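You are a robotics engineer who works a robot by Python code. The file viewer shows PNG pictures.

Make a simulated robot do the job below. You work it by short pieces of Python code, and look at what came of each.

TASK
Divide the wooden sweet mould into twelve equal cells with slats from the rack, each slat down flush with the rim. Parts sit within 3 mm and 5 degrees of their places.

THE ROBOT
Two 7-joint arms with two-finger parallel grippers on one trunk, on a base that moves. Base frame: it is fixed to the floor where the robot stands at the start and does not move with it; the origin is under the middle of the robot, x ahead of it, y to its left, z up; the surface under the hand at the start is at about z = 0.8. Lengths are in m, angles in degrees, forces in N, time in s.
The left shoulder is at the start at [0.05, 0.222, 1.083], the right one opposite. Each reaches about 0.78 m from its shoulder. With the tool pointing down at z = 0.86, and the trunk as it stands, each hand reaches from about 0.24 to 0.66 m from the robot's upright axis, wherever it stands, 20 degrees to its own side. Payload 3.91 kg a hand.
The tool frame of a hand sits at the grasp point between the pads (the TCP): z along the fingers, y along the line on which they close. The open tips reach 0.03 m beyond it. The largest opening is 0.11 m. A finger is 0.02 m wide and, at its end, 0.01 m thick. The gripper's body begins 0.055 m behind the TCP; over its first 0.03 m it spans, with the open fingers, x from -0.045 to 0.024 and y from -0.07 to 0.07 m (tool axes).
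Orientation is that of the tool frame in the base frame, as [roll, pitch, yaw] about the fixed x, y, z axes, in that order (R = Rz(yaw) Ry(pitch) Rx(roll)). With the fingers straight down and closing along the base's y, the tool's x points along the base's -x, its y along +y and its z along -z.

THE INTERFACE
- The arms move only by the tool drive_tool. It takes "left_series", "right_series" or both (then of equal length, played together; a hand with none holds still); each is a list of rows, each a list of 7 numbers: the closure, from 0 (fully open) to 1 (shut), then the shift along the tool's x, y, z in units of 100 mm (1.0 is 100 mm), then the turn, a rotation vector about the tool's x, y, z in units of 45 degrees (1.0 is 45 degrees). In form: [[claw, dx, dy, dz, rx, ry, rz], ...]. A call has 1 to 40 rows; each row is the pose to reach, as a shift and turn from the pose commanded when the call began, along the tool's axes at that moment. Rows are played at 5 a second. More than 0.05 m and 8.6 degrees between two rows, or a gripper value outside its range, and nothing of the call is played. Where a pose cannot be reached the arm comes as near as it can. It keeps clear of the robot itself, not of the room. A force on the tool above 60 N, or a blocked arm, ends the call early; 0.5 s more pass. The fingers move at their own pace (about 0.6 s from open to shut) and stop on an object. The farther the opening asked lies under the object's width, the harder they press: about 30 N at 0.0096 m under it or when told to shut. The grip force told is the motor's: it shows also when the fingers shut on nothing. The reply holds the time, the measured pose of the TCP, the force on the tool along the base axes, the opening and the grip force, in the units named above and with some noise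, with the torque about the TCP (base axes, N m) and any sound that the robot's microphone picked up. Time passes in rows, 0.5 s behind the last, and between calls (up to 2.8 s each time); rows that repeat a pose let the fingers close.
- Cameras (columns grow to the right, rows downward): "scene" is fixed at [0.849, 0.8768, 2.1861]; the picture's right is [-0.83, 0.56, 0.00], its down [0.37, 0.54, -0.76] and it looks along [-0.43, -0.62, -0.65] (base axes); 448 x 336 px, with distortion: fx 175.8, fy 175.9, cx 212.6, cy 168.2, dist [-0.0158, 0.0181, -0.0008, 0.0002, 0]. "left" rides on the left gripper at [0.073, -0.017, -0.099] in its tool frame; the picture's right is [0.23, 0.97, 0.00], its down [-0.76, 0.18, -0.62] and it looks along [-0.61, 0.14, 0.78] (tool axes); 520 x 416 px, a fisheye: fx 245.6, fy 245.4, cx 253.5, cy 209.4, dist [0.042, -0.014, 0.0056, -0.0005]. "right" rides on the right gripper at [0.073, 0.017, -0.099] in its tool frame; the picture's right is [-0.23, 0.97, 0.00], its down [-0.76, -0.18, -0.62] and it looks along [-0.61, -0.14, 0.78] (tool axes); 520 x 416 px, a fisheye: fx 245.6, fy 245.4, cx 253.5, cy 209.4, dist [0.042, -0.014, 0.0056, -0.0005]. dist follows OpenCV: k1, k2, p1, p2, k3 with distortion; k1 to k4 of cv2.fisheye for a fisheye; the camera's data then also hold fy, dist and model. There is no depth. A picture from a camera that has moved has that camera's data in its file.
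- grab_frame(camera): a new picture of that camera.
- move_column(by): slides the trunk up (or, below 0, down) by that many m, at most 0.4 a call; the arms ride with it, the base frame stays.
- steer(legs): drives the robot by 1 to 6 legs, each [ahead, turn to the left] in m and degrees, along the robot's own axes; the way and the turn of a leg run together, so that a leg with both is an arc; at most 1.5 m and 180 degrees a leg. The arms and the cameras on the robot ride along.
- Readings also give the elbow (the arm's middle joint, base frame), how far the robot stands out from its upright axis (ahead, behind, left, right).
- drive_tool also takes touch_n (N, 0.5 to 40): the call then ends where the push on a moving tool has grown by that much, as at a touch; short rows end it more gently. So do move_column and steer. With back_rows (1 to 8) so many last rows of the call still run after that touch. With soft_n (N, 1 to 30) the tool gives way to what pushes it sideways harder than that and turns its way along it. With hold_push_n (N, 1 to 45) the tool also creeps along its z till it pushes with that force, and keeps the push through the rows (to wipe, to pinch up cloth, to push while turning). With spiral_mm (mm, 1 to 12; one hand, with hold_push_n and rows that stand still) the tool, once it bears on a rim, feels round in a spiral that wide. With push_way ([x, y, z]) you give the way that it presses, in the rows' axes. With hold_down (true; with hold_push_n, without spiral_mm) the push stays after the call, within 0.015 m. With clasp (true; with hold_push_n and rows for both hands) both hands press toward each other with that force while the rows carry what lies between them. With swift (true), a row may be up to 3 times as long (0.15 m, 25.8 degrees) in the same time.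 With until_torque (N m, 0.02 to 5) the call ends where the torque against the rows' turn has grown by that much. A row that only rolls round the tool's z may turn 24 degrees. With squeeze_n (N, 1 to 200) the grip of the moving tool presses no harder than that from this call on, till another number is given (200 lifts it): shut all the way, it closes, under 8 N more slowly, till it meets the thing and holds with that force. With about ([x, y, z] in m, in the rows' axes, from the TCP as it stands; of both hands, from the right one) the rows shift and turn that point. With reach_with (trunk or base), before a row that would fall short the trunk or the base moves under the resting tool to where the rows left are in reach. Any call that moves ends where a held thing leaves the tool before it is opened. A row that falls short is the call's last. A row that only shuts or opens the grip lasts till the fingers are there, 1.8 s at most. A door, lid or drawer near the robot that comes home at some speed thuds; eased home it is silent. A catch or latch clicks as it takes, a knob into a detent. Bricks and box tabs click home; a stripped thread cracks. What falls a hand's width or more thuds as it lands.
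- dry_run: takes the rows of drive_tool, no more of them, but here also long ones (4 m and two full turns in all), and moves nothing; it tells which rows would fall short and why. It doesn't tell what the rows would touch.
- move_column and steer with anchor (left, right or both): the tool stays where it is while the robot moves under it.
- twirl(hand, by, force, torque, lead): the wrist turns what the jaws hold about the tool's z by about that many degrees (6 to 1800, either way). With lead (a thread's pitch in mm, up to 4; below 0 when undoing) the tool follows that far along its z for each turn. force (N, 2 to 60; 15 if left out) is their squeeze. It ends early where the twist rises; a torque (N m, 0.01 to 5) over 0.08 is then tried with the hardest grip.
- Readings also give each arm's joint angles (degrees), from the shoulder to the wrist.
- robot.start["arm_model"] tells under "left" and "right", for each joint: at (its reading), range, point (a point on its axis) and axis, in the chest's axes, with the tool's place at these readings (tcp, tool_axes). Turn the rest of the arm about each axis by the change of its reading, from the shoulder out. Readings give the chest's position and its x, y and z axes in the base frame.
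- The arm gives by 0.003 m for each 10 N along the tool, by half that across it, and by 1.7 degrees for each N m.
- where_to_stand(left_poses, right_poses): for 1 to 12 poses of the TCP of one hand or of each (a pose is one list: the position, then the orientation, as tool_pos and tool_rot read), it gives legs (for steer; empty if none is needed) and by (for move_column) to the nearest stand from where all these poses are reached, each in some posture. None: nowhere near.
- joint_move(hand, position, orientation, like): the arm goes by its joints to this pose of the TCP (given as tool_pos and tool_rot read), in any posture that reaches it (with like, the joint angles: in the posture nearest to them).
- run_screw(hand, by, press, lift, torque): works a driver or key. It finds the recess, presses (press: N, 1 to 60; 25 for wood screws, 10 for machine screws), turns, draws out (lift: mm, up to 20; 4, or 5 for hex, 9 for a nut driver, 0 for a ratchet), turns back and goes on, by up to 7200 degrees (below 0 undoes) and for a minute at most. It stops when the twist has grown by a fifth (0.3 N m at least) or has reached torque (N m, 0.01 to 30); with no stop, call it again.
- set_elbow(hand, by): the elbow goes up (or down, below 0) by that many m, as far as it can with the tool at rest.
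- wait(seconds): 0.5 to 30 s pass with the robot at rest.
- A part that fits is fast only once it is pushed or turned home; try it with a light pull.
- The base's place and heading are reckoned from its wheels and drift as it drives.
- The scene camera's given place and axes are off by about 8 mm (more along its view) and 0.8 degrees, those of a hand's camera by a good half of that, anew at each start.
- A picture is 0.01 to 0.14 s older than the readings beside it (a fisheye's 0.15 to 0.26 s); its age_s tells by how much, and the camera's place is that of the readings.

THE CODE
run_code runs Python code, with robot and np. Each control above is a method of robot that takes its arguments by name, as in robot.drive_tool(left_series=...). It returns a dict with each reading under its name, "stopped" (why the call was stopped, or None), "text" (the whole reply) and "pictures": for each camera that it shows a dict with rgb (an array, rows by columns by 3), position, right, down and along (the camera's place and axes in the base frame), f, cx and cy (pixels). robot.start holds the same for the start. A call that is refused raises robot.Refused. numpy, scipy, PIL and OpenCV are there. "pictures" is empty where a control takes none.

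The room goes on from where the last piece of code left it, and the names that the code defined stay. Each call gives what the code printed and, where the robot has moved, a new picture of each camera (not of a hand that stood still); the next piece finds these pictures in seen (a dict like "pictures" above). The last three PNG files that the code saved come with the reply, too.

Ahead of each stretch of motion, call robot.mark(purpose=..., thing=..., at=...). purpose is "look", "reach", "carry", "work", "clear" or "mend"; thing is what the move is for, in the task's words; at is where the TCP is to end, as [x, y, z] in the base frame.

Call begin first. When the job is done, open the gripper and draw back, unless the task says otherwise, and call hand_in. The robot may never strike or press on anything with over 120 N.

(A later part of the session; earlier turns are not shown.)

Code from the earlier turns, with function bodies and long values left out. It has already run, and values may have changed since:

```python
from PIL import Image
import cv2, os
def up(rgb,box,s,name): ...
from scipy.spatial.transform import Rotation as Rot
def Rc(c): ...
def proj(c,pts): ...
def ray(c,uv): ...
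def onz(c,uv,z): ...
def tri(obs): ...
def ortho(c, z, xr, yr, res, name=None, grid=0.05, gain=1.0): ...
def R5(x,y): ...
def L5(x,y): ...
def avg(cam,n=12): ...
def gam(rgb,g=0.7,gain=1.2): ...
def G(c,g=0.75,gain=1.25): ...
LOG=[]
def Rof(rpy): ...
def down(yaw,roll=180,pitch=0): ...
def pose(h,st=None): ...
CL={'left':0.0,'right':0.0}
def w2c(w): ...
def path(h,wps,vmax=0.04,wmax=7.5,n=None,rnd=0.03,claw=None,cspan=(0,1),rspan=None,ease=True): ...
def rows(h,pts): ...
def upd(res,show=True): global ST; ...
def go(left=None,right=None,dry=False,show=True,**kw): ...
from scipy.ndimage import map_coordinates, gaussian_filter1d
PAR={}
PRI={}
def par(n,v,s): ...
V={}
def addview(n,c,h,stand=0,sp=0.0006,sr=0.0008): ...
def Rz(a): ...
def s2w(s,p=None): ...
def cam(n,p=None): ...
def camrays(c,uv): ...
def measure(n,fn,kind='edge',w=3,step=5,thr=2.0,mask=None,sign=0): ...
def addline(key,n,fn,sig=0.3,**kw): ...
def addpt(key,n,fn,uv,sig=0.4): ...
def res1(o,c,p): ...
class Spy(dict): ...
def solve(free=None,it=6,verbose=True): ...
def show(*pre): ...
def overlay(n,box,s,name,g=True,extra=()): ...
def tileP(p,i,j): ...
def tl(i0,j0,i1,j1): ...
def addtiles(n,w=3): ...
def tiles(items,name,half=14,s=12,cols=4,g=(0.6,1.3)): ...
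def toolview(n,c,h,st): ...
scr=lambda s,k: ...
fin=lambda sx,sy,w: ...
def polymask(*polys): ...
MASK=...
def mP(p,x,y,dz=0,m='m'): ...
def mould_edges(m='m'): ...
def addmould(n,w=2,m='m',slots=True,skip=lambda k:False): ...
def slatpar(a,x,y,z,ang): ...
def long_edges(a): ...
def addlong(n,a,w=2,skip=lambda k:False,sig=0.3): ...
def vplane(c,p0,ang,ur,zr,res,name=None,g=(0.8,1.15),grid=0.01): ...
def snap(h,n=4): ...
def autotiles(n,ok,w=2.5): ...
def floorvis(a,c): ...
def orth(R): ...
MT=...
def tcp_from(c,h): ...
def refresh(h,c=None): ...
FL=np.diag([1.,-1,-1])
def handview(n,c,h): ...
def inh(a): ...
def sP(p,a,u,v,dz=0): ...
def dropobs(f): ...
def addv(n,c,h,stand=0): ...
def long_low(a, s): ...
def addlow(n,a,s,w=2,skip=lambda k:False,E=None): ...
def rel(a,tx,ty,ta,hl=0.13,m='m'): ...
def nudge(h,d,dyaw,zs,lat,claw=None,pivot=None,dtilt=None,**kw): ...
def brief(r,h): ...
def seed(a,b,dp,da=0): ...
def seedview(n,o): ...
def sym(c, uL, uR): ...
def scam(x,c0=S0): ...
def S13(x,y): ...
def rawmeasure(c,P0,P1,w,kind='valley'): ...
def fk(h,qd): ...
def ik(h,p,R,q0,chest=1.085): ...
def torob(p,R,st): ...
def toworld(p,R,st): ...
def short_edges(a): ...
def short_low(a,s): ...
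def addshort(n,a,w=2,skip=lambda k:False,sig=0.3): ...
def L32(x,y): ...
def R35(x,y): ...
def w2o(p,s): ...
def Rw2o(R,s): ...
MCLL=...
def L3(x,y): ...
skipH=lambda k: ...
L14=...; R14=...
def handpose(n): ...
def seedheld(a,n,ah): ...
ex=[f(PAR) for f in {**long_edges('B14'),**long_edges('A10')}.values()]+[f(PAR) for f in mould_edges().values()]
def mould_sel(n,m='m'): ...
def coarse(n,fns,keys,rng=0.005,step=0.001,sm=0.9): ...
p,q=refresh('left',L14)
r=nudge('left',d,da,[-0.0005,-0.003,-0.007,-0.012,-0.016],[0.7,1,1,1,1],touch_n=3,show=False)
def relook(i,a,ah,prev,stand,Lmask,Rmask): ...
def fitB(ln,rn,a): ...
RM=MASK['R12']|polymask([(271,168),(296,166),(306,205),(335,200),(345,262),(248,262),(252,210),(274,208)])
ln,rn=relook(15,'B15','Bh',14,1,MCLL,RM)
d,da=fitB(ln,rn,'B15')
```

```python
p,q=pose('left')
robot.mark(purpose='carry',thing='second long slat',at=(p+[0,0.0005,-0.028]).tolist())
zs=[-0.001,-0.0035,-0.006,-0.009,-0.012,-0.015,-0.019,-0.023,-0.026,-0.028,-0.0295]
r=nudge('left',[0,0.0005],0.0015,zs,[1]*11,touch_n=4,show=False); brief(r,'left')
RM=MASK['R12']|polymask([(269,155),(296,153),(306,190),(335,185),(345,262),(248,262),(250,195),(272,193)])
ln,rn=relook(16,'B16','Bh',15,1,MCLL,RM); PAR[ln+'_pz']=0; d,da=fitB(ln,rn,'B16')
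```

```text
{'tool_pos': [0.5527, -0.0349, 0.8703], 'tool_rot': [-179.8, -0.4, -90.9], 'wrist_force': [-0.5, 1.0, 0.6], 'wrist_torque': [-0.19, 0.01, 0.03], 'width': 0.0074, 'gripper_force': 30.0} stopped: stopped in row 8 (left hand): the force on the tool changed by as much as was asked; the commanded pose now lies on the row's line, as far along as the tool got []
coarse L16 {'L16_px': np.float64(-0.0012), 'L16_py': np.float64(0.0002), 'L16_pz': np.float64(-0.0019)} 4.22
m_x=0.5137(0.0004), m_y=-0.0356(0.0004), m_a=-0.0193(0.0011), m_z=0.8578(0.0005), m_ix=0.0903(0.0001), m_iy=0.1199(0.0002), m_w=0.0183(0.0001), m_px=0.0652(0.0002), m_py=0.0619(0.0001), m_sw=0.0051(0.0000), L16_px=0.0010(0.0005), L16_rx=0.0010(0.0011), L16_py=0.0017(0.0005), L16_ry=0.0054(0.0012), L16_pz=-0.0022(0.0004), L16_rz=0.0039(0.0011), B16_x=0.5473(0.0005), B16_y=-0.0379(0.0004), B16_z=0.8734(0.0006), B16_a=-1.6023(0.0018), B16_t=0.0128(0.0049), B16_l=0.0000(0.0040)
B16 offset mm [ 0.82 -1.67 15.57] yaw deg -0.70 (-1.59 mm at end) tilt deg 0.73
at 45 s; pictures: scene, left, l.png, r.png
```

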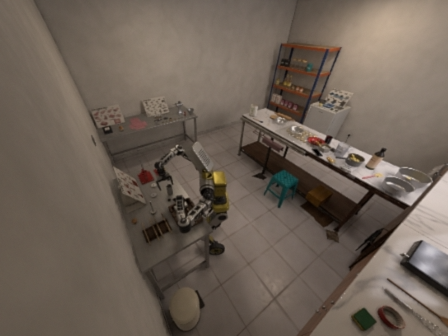

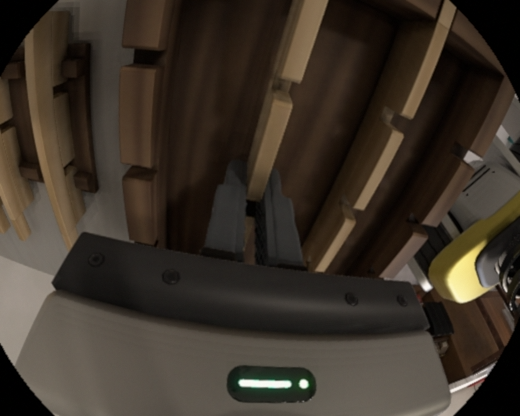

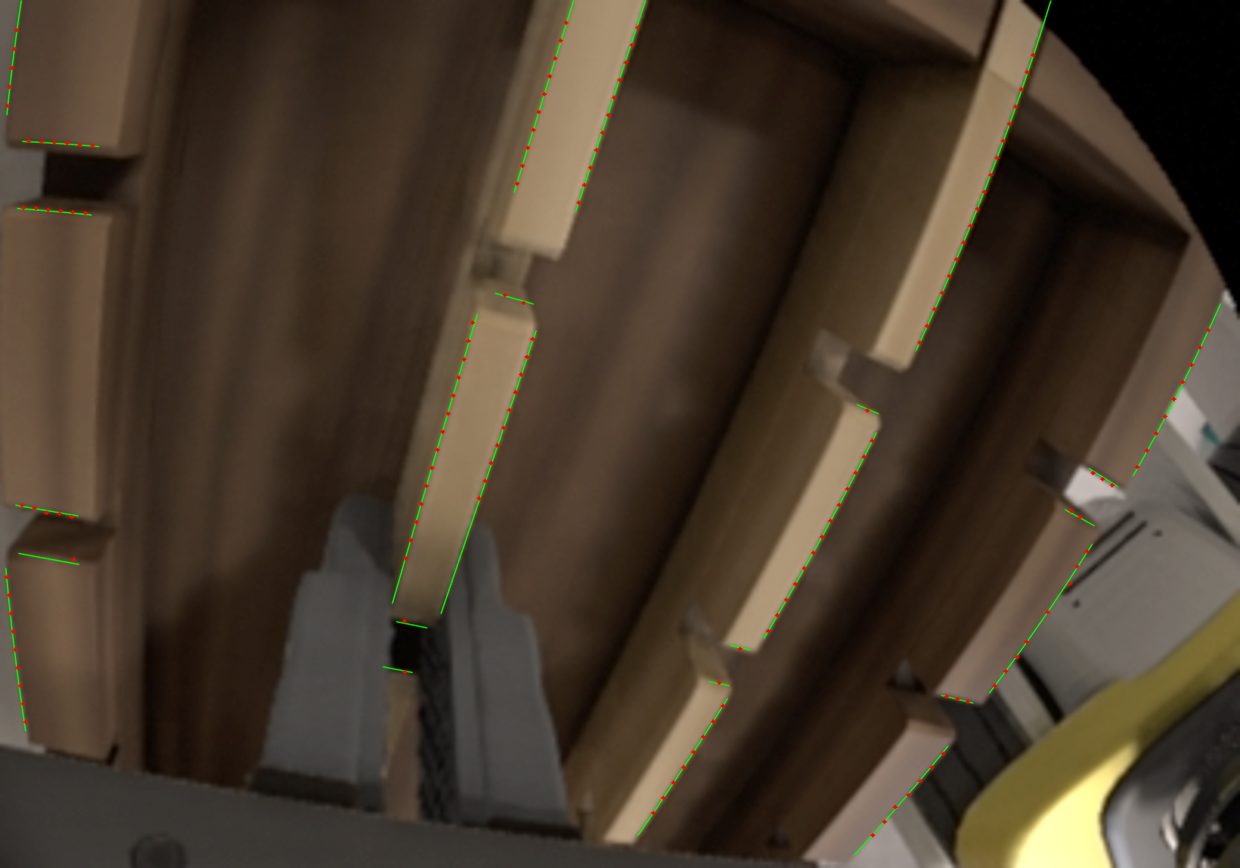

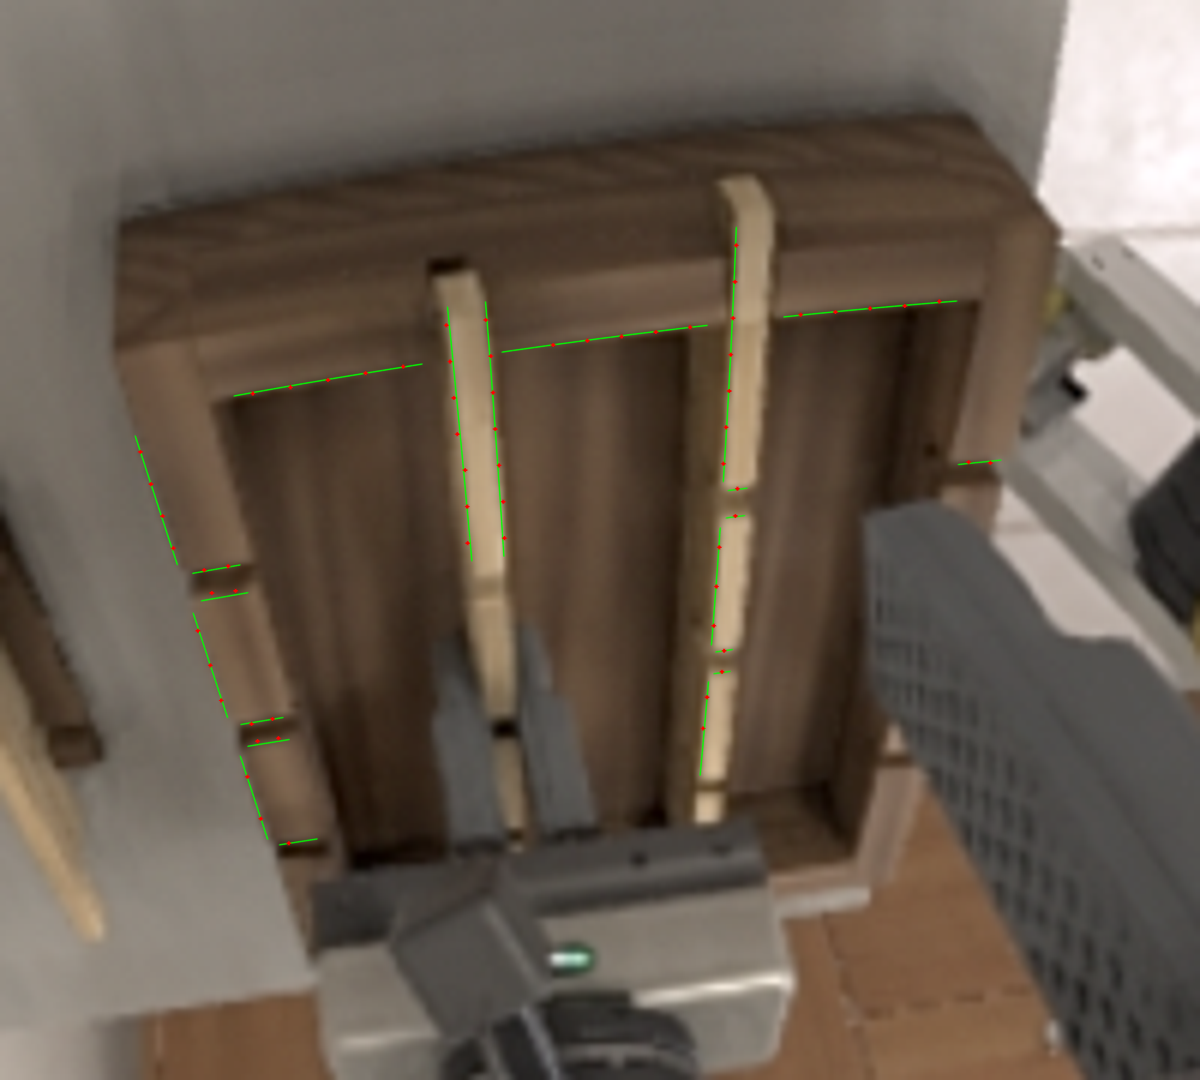

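```python
print(LOG[-1]['time'])
dropobs(lambda k:k[1][0]=='B16')
PRI['B16_t']=(0.08,0.1);PAR['B16_t']=0.09
p,q=handpose('L16'); print(p,q.as_euler('xyz',degrees=True)); print(handpose('L15')[0])
c0=p+q.apply(inh('Bh')); PAR['B16_x'],PAR['B16_y'],PAR['B16_z']=c0+[0,0.0015,0]; PAR['B16_a']=PAR['B15_a']
ex=[f(PAR) for f in long_edges('B16').values()]+[f(PAR) for f in long_low('B16',1).values()]
overlay('L16',(180,0,380,280),4,'l.png',extra=ex);overlay('R16',(240,80,340,220),9,'r.png',extra=ex)
a=np.hstack([gam(V[n]['c']['rgb'])[85:200,255:310] for n in ('R12','R14','R15','R16')]); Image.fromarray(a).resize((a.shape[1]*6,a.shape[0]*6),Image.BICUBIC).save('s.png')
```

```text
45.0
[ 0.54682747 -0.03651099  0.87145504] [179.89167399  -0.51010298 -90.93135103]
[ 0.54690913 -0.03764881  0.88921842]
at 45 s; pictures: l.png, r.png, s.png
```

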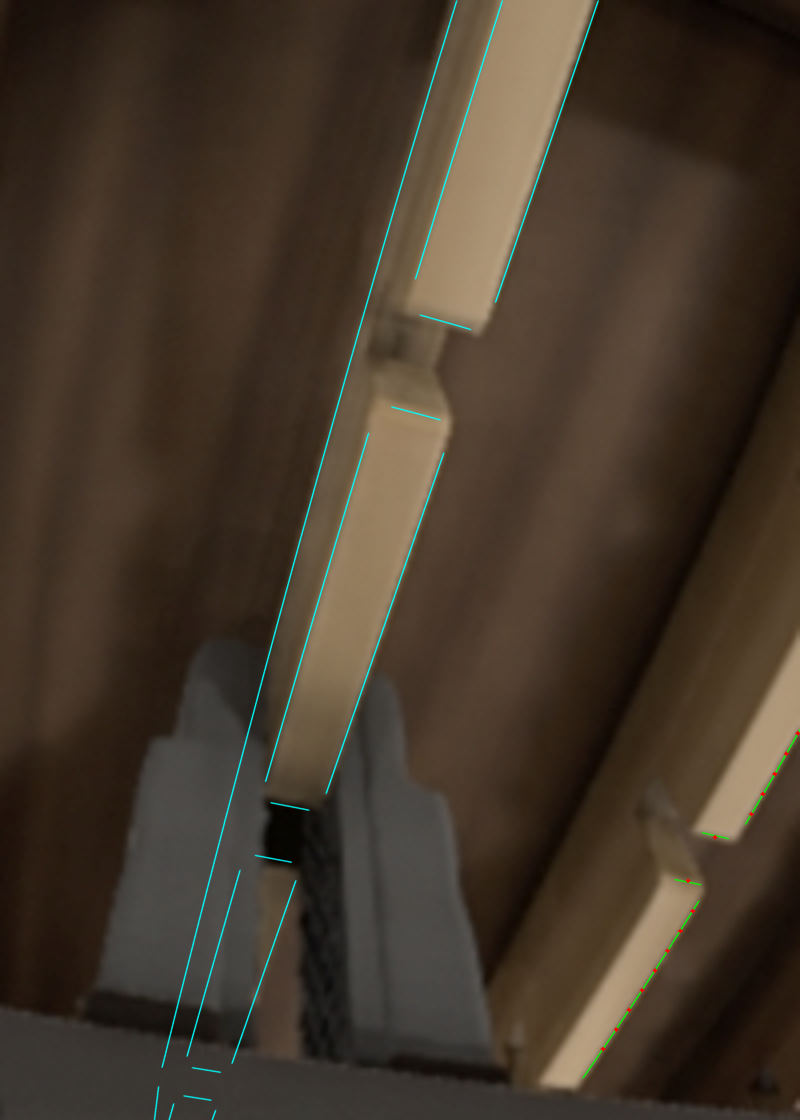

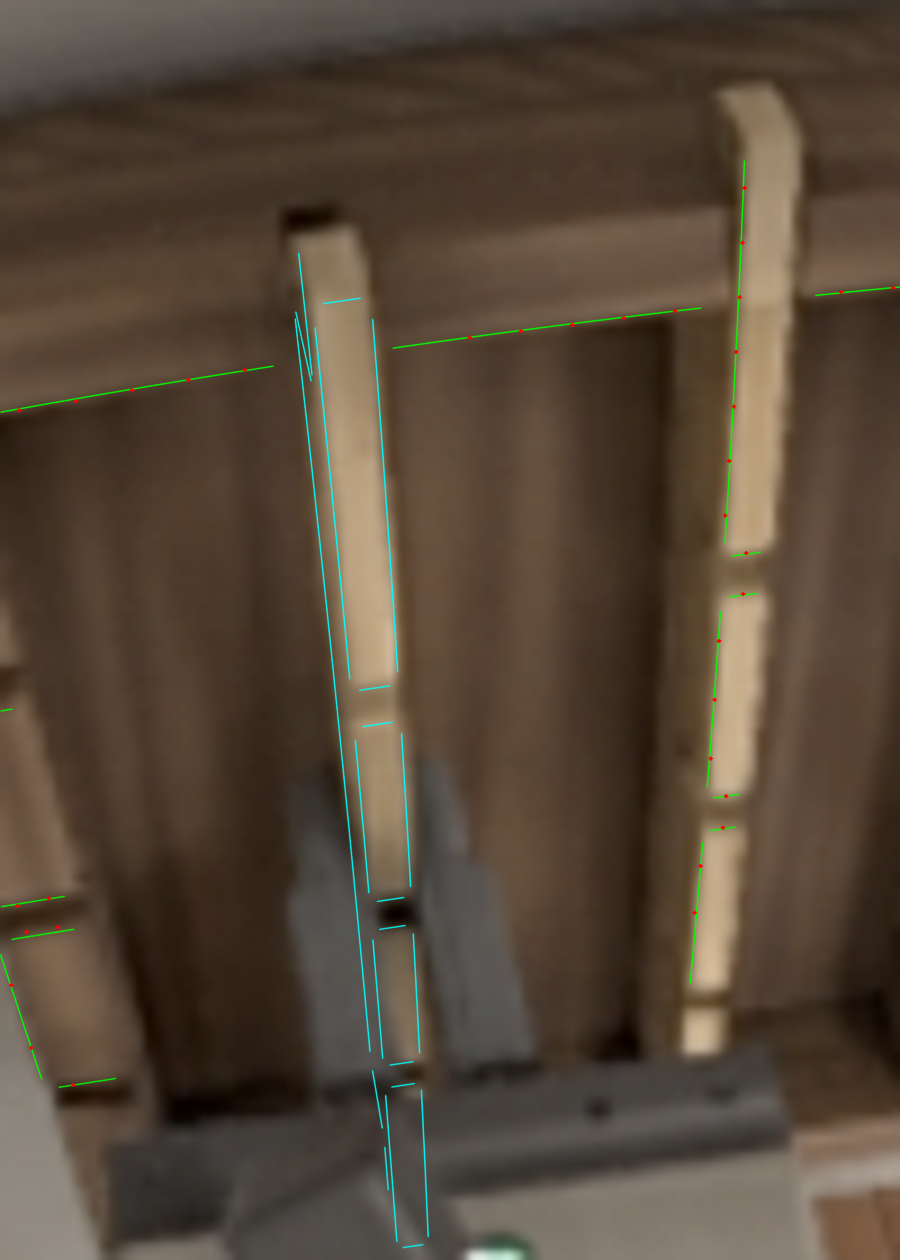

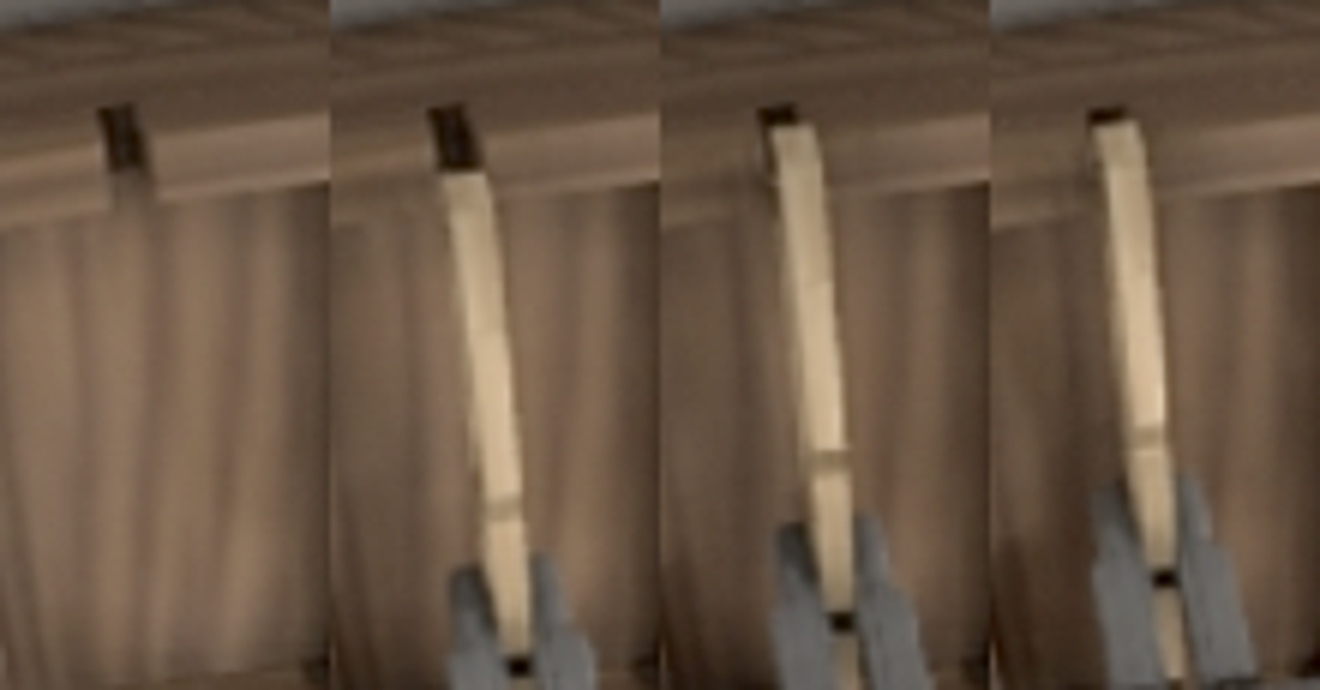

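```python
PAR['B16_y']+=0.0006;PAR['B16_x']-=0.0004
def earend(a,e): return lambda p:(sP(p,a,e*p['l_hl'],-.0025,-p['s_e']),sP(p,a,e*p['l_hl'],.0025,-p['s_e']))
for w in (2.5,1.5,1.2):
    addlong('L16','B16',w,skip=skipH)
    addlong('R16','B16',min(w,2),skip=lambda k:k[0]=='end' or (k[0]=='side' and k[2]<3) or (k[0]=='n' and k[2]<0))
    for n,a in (('R16','B16'),('R15','B15'),('R14','B14')): addline((a,'earend'),n,earend(a,1),w=w+.5,step=6,thr=3,sig=0.3)
    solve(verbose=False,it=4)
show('B14','B15','B16','l_','s_','m_')
for a in ('B14','B15','B16'):
    rel(a,0.0328,0,np.pi/2)
    R_=Rz(-PAR['m_a']);o=mP(PAR,0.0328,0)
    print('   -y lower corner',np.round(1000*R_@(sP(PAR,a,PAR['l_hb'],0,-PAR['s_h'])-o),1),'+y lower corner',np.round(1000*R_@(sP(PAR,a,-PAR['l_hb'],0,-PAR['s_h'])-o),1),'+y armpit',np.round(1000*R_@(sP(PAR,a,-PAR['l_hb'],0,-PAR['s_e'])-o),1))
overlay('L16',(180,0,380,280),4,'l.png');overlay('R16',(240,80,340,220),9,'r.png')
```

```text
m_x=0.5137(0.0004), m_y=-0.0356(0.0004), m_a=-0.0192(0.0011), m_z=0.8579(0.0005), m_ix=0.0903(0.0001), m_iy=0.1199(0.0002), m_w=0.0183(0.0001), m_px=0.0651(0.0002), m_py=0.0619(0.0001), m_sw=0.0051(0.0000), s_ht=0.0039(0.0000), s_nw=0.0047(0.0000), l_hl=0.1491(0.0003), l_hb=0.1189(0.0004), s_h=0.0366(0.0002), l_p=0.0620(0.0001), s_e=0.0147(0.0002), B14_x=0.5475(0.0005), B14_y=-0.0349(0.0004), B14_z=0.8991(0.0006), B14_a=-1.5859(0.0017), B14_t=-0.0089(0.0041), B14_l=0.0000(0.0040), B15_x=0.5465(0.0005), B15_y=-0.0369(0.0004), B15_z=0.8856(0.0006), B15_a=-1.5937(0.0017), B15_t=-0.0083(0.0042), B15_l=-0.0000(0.0040), B16_x=0.5465(0.0005), B16_y=-0.0349(0.0004), B16_z=0.8682(0.0006), B16_a=-1.5894(0.0018), B16_t=0.0916(0.0059), B16_l=0.0000(0.0040)
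B14 offset mm [ 0.98  1.3  41.22] yaw deg 0.24 (0.54 mm at end) tilt deg -0.51
   -y lower corner [   1.5 -117.2    3.6] +y lower corner [  0.5 120.5   5.7] +y armpit [  0.5 120.3  27.6]
B15 offset mm [ 0.   -0.67 27.7 ] yaw deg -0.21 (-0.47 mm at end) tilt deg -0.48
   -y lower corner [  -0.4 -119.2   -9.9] +y lower corner [  0.4 118.5  -7.9] +y armpit [  0.4 118.3  14. ]
B16 offset mm [-0.06  1.24 10.35] yaw deg 0.04 (0.08 mm at end) tilt deg 5.25
   -y lower corner [   0.  -121.   -15.3] +y lower corner [-1.000e-01  1.167e+02 -3.710e+01] +y armpit [-1.000e-01  1.188e+02 -1.520e+01]
at 45 s; pictures: l.png, r.png
```

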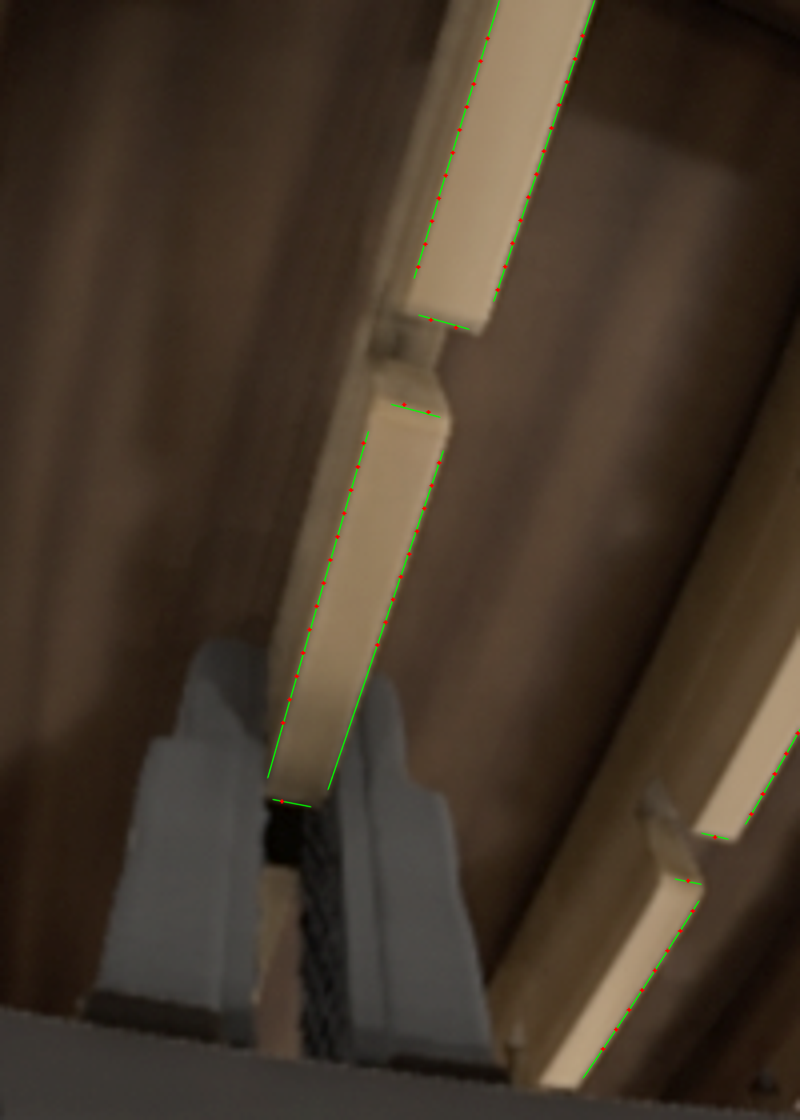

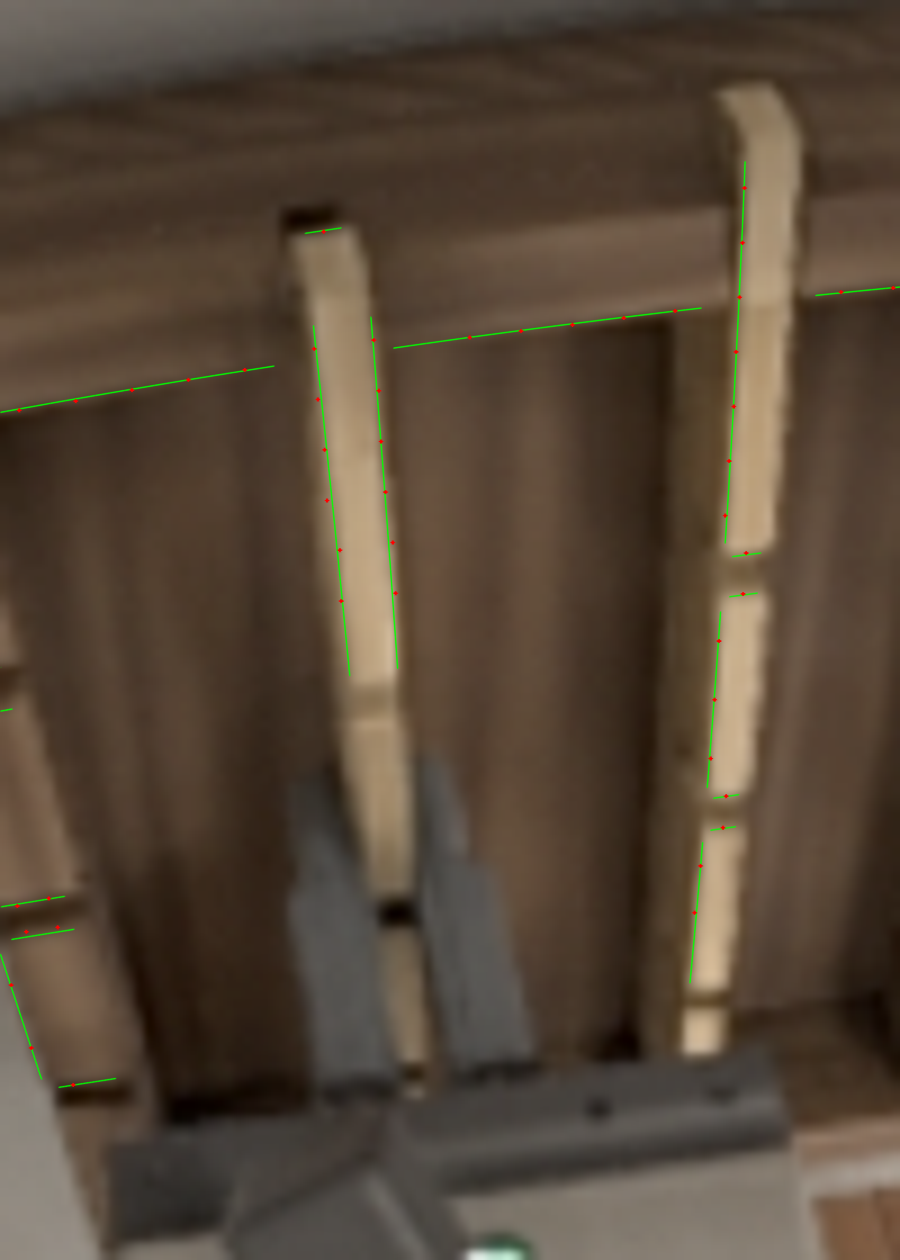

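```python
def rigid(h,ln,pivot_w,rv_w,shift_w,fs,gs,stand):
    """rows that turn the hand about a world point (fraction fs) and shift it (fraction gs)"""
    p,q=pose(h); pt,_=handpose(ln); A=s2w(stand)[0].T; out=[]
    for f,g in zip(fs,gs):
        Rr=Rot.from_rotvec(np.array(rv_w)*f)
        d=Rr.apply(pt-pivot_w)+pivot_w-pt+np.array(shift_w)*g
        out.append((CL[h],p+A@d,Rot.from_rotvec(A@np.array(rv_w)*f)*q))
    return out
mx=Rz(PAR['m_a'])@[1,0,0];my=Rz(PAR['m_a'])@[0,1,0]
refresh('left')
corner=sP(PAR,'B16',PAR['l_hb'],0,-PAR['s_h'])
pl=rigid('left','L16',corner,mx*np.radians(3.0),my*0.0022,[.2,.55,.85,1,1,1],[0,0,.15,.45,.75,1],1)
robot.mark(purpose='mend',thing='second long slat',at=pl[-1][1].tolist())
r=go(left=pl,touch_n=4,show=False); brief(r,'left')
RM=MASK['R16']
ln,rn=relook(17,'B17','Bh',16,1,MCLL,RM); PAR[ln+'_pz']=0
def inhand_of(a,ln):
    p,q=handpose(ln); o=sP(PAR,a,0,0); u=sP(PAR,a,1,0)-o
    return q.inv().apply(o-p),q.inv().apply(u)
def seedrig(a,ln,ih,st=0.1):
    p,q=handpose(ln); c0=p+q.apply(ih[0]); u=q.apply(ih[1]); an=np.arctan2(u[1],u[0])
    slatpar(a,*c0,an); PAR[a+'_x'],PAR[a+'_y'],PAR[a+'_z'],PAR[a+'_a']=*c0,an
    par(a+'_t',u[2],st);PAR[a+'_t']=u[2];par(a+'_l',0,0.004)
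def fitB2(ln,rn,a,ih):
    coarse(ln,mould_sel(ln)+list(long_edges('A10').values()),[ln+'_px',ln+'_py',ln+'_pz'],0.004,0.0007)
    for w in (2.5,1.5):
        addlong(ln,'A10',w,skip=lambda k:k[0]=='side' and k[1]==-1); addmould(ln,w,skip=lambda k:k[0]=='sY' and k[3]<0)
        addmould(rn,1.5,skip=lambda k:k[0]=='sY'); addlong(rn,'A10',1.5,skip=lambda k:(k[0]=='side' and k[1]==1) or k[0]=='end')
        solve(free=lambda k:k.startswith((ln,rn)),verbose=False,it=3)
    seedrig(a,ln,ih)
    for w in (2.5,1.5,1.2):
        addlong(ln,a,w,skip=skipH)
        addlong(rn,a,min(w,2),skip=lambda k:k[0]=='end' or (k[0]=='side' and k[2]<3) or (k[0]=='n' and k[2]<0))
        addline((a,'earend'),rn,earend(a,1),w=w+.5,step=6,thr=3,sig=0.3)
        solve(verbose=False,it=3)
    show(a,'m_x','m_y',ln); overlay(ln,(120,0,520,280),3.1,'l.png');overlay(rn,(200,60,400,240),6,'r.png')
    R_=Rz(-PAR['m_a']);o=mP(PAR,0.0328,0)
    print('   -y lower corner',np.round(1000*R_@(sP(PAR,a,PAR['l_hb'],0,-PAR['s_h'])-o),1),'+y lower corner',np.round(1000*R_@(sP(PAR,a,-PAR['l_hb'],0,-PAR['s_h'])-o),1))
    return rel(a,0.0328,0,np.pi/2)
ihB=inhand_of('B16','L16')
d,da=fitB2(ln,rn,'B17',ihB)
```

```text
{'tool_pos': [0.5548, -0.0346, 0.8772], 'tool_rot': [-179.9, 2.7, -90.7], 'wrist_force': [-1.2, -0.7, 0.0], 'wrist_torque': [-0.21, 0.04, 0.01], 'width': 0.0074, 'gripper_force': 30.5} stopped: None []
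coarse L17 {'L17_px': np.float64(0.0009), 'L17_py': np.float64(0.0002), 'L17_pz': np.float64(-0.0033)} 4.23
m_x=0.5137(0.0004), m_y=-0.0356(0.0004), L17_px=0.0010(0.0005), L17_rx=0.0011(0.0011), L17_py=0.0017(0.0005), L17_ry=0.0004(0.0011), L17_pz=-0.0031(0.0003), L17_rz=-0.0011(0.0010), B17_x=0.5466(0.0004), B17_y=-0.0353(0.0004), B17_z=0.8739(0.0006), B17_a=-1.5898(0.0018), B17_t=0.0392(0.0058), B17_l=0.0000(0.0040)
   -y lower corner [ 1.000e-01 -1.193e+02 -1.590e+01] +y lower corner [ 1.000e-01  1.181e+02 -2.520e+01]
B17 offset mm [ 0.1   0.85 15.99] yaw deg 0.01 (0.03 mm at end) tilt deg 2.24
at 46 s; pictures: scene, left, l.png, r.png
```

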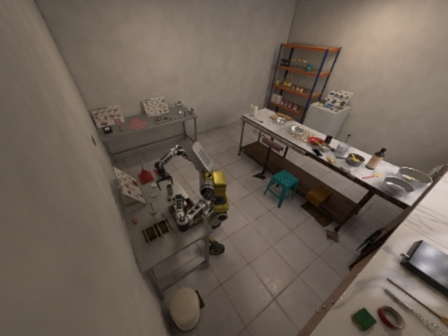

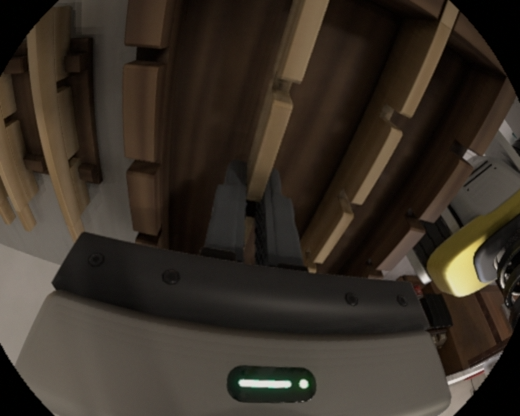

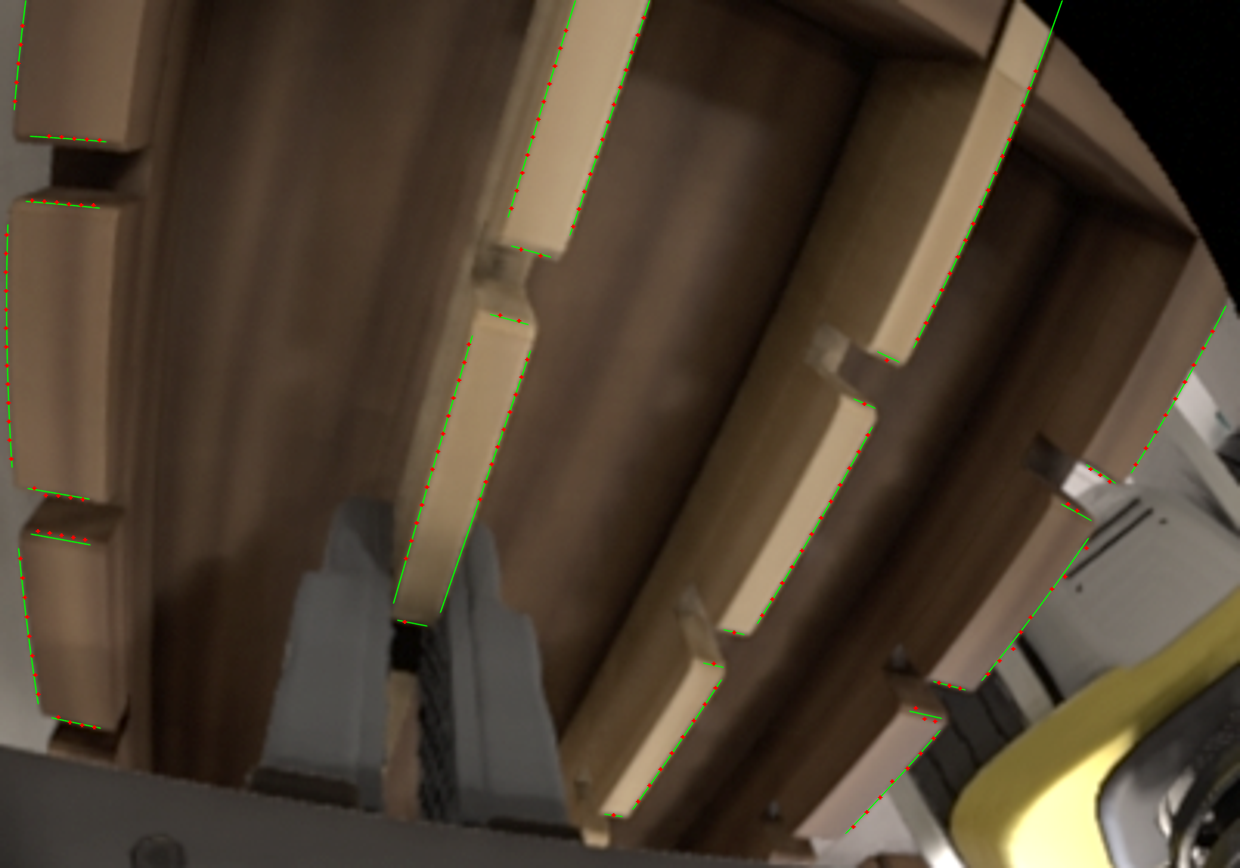

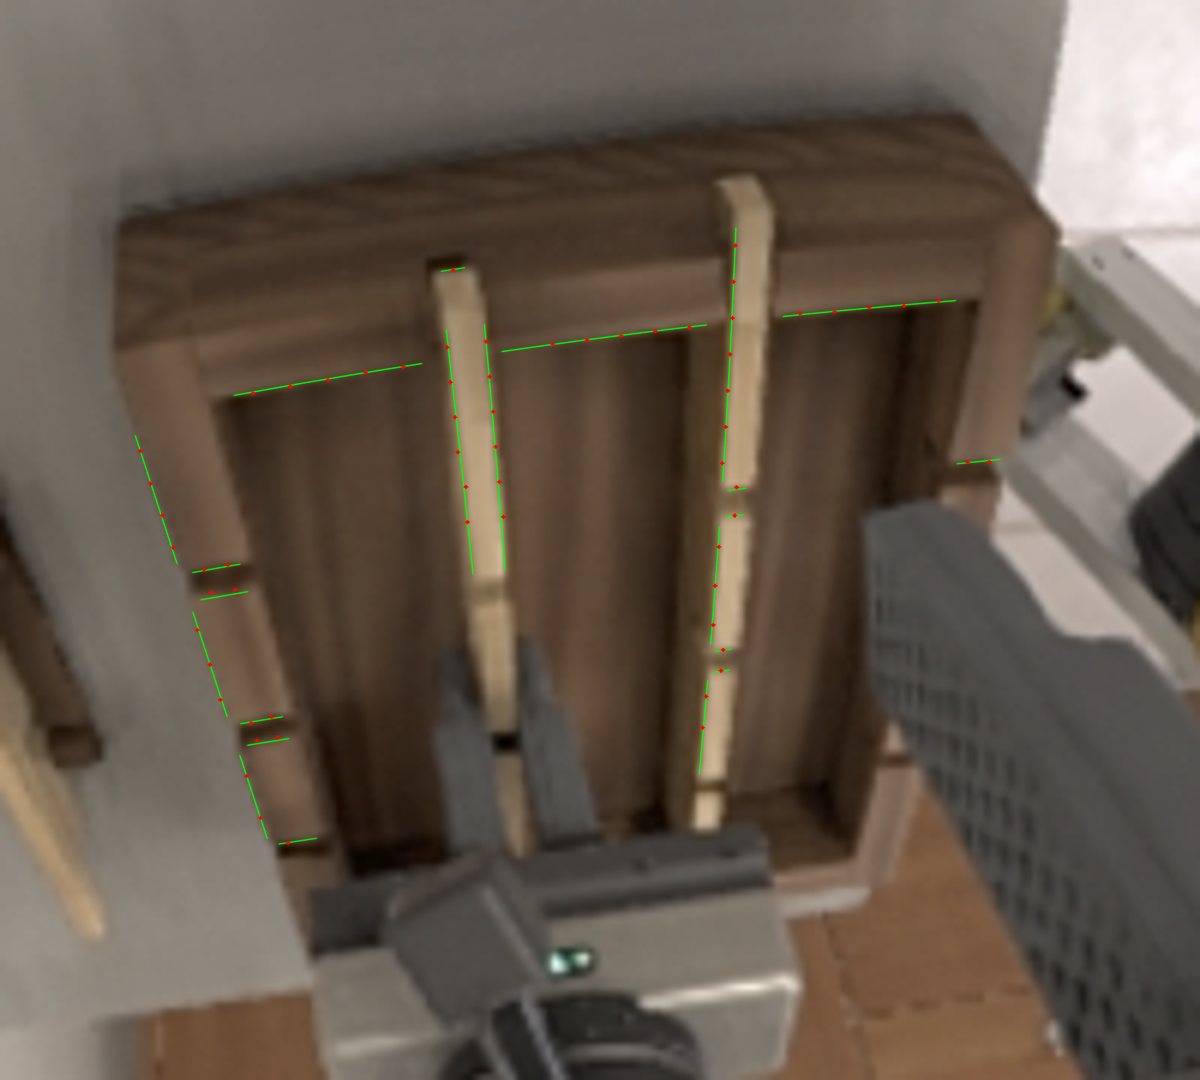

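```python
p,q=pose('left')
robot.mark(purpose='mend',thing='second long slat',at=(p+[0,0.0012,-0.002]).tolist())
r=nudge('left',my*0.0012,0,[0,0,-0.001,-0.002],[0.5,1,1,1],show=False); brief(r,'left')
ihB=inhand_of('B17','L17')
ln,rn=relook(18,'B18','Bh',17,1,MCLL,RM); PAR[ln+'_pz']=0
d,da=fitB2(ln,rn,'B18',ihB)
```

```text
{'tool_pos': [0.5534, -0.0338, 0.876], 'tool_rot': [-179.6, 3.2, -90.6], 'wrist_force': [-1.4, -3.9, 1.9], 'wrist_torque': [0.14, 0.03, 0.08], 'width': 0.0074, 'gripper_force': 30.5} stopped: None []
coarse L18 {'L18_px': np.float64(-0.0005), 'L18_py': np.float64(-0.0005), 'L18_pz': np.float64(-0.0005)} 4.22
m_x=0.5136(0.0004), m_y=-0.0355(0.0004), L18_px=0.0006(0.0004), L18_rx=0.0032(0.0010), L18_py=0.0016(0.0005), L18_ry=0.0009(0.0011), L18_pz=-0.0007(0.0003), L18_rz=0.0010(0.0010), B18_x=0.5469(0.0004), B18_y=-0.0343(0.0004), B18_z=0.8738(0.0006), B18_a=-1.5872(0.0018), B18_t=0.0288(0.0057), B18_l=0.0000(0.0040)
   -y lower corner [   0.8 -117.8  -17.3] +y lower corner [ 1.000e-01  1.195e+02 -2.410e+01]
B18 offset mm [ 0.46  1.88 15.86] yaw deg 0.16 (0.37 mm at end) tilt deg 1.65
at 47 s; pictures: scene, l.png, r.png
```

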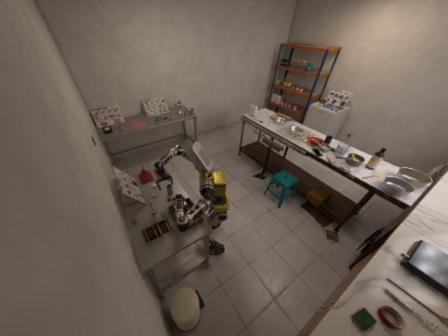

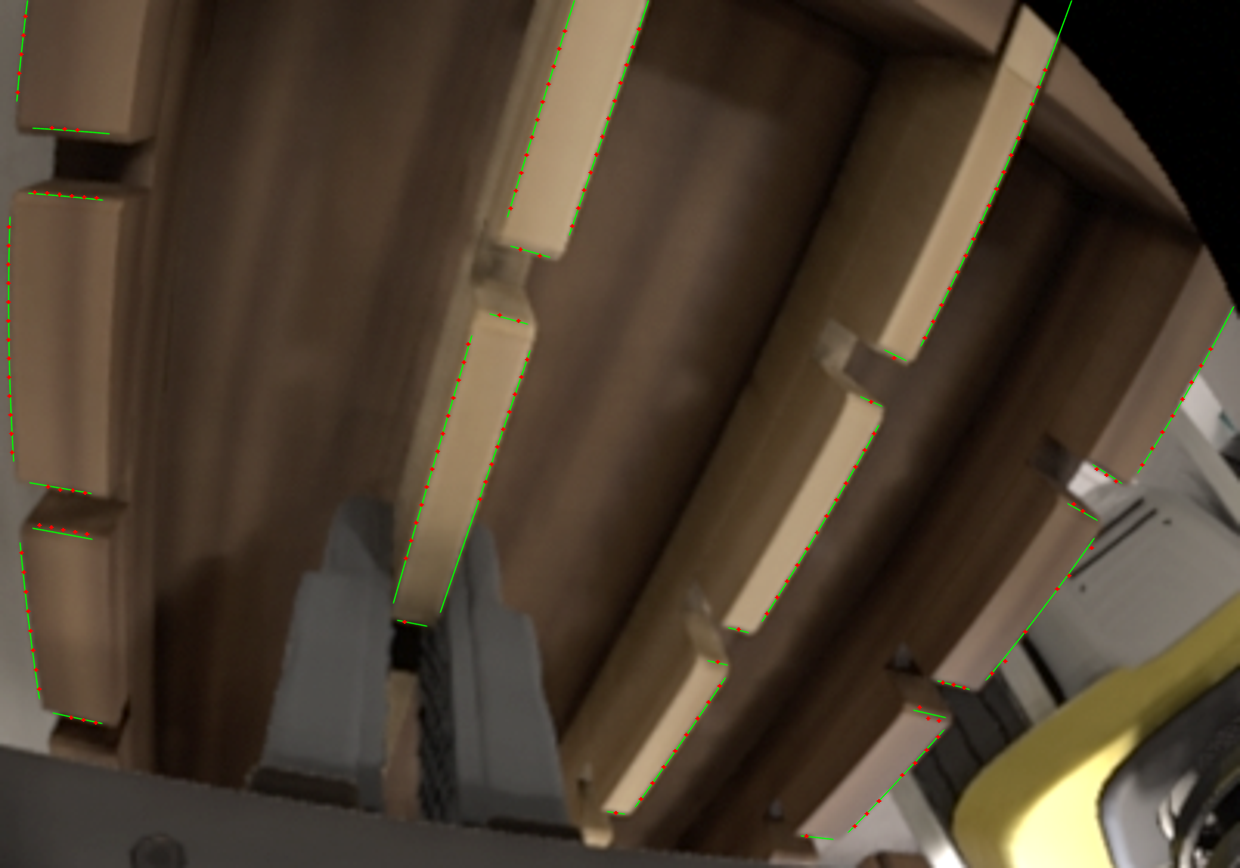

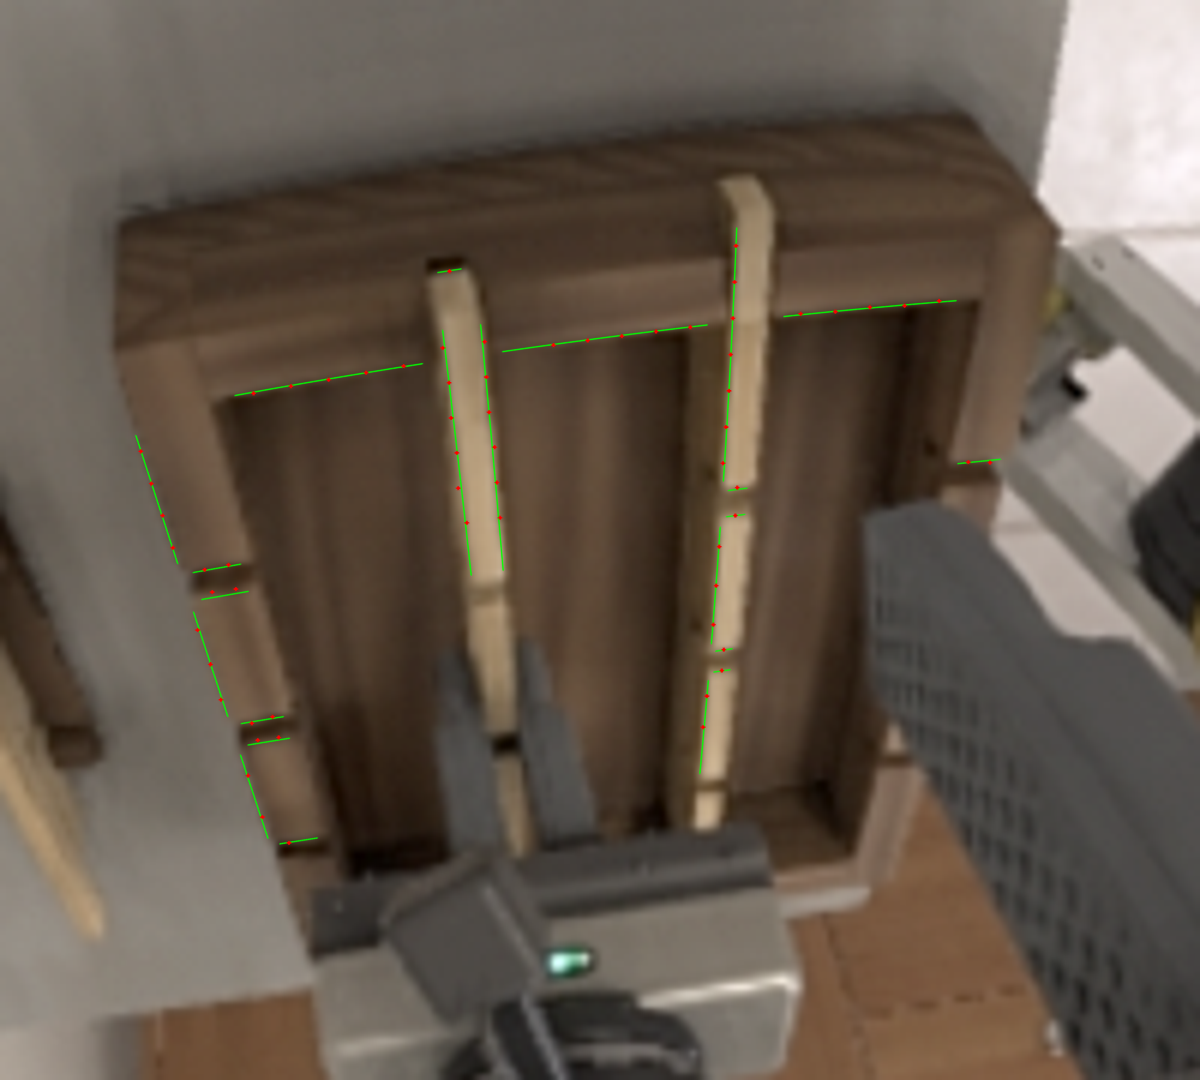

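```python
top=sP(PAR,'B18',0,0)
p,q=pose('left'); pt,_=handpose('L18'); A_=s2w(1)[0].T; pl=[]
for dz,f,dy in ((-0.001,0.05,-0.0007),(-0.0035,0.25,-0.0011),(-0.0065,0.5,-0.0015),(-0.0095,0.75,-0.0018),(-0.0125,1,-0.002),(-0.0148,1,-0.002),(-0.0165,1,-0.002),(-0.0175,1,-0.002)):
    Rr=Rot.from_rotvec(mx*np.radians(1.7)*f); dd=Rr.apply(pt-top)+top-pt+my*dy-mx*0.0004+[0,0,dz]
    pl.append((1.0,p+A_@dd,Rot.from_rotvec(A_@mx*np.radians(1.7)*f)*q))
robot.mark(purpose='carry',thing='second long slat',at=pl[-1][1].tolist())
r=go(left=pl,touch_n=7,show=False); brief(r,'left')
ihB=inhand_of('B18','L18')
RM=MASK['R12']|polymask([(268,150),(296,148),(306,183),(335,180),(345,262),(245,262),(248,188),(270,186)])
ln,rn=relook(19,'B19','Bh',18,1,MCLL,RM); PAR[ln+'_pz']=0
d,da=fitB2(ln,rn,'B19',ihB)
```

```text
{'tool_pos': [0.5533, -0.0359, 0.8608], 'tool_rot': [-179.7, 4.9, -90.7], 'wrist_force': [0.3, -0.1, 4.6], 'wrist_torque': [0.02, 0.02, 0.0], 'width': 0.0074, 'gripper_force': 30.1} stopped: None []
coarse L19 {'L19_px': np.float64(0.0002), 'L19_py': np.float64(-0.0005), 'L19_pz': np.float64(-0.0012)} 4.15
m_x=0.5136(0.0004), m_y=-0.0355(0.0004), L19_px=0.0009(0.0004), L19_rx=0.0003(0.0010), L19_py=0.0009(0.0004), L19_ry=-0.0005(0.0010), L19_pz=-0.0014(0.0003), L19_rz=0.0007(0.0009), B19_x=0.5466(0.0004), B19_y=-0.0365(0.0004), B19_z=0.8576(0.0006), B19_a=-1.5890(0.0018), B19_t=0.0049(0.0060), B19_l=0.0000(0.0040)
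   -y lower corner [   0.4 -119.   -36.2] +y lower corner [  0.2 118.1 -37.4]
B19 offset mm [ 0.28 -0.29 -0.31] yaw deg 0.05 (0.12 mm at end) tilt deg 0.28
at 49 s; pictures: scene, left, l.png, r.png
```

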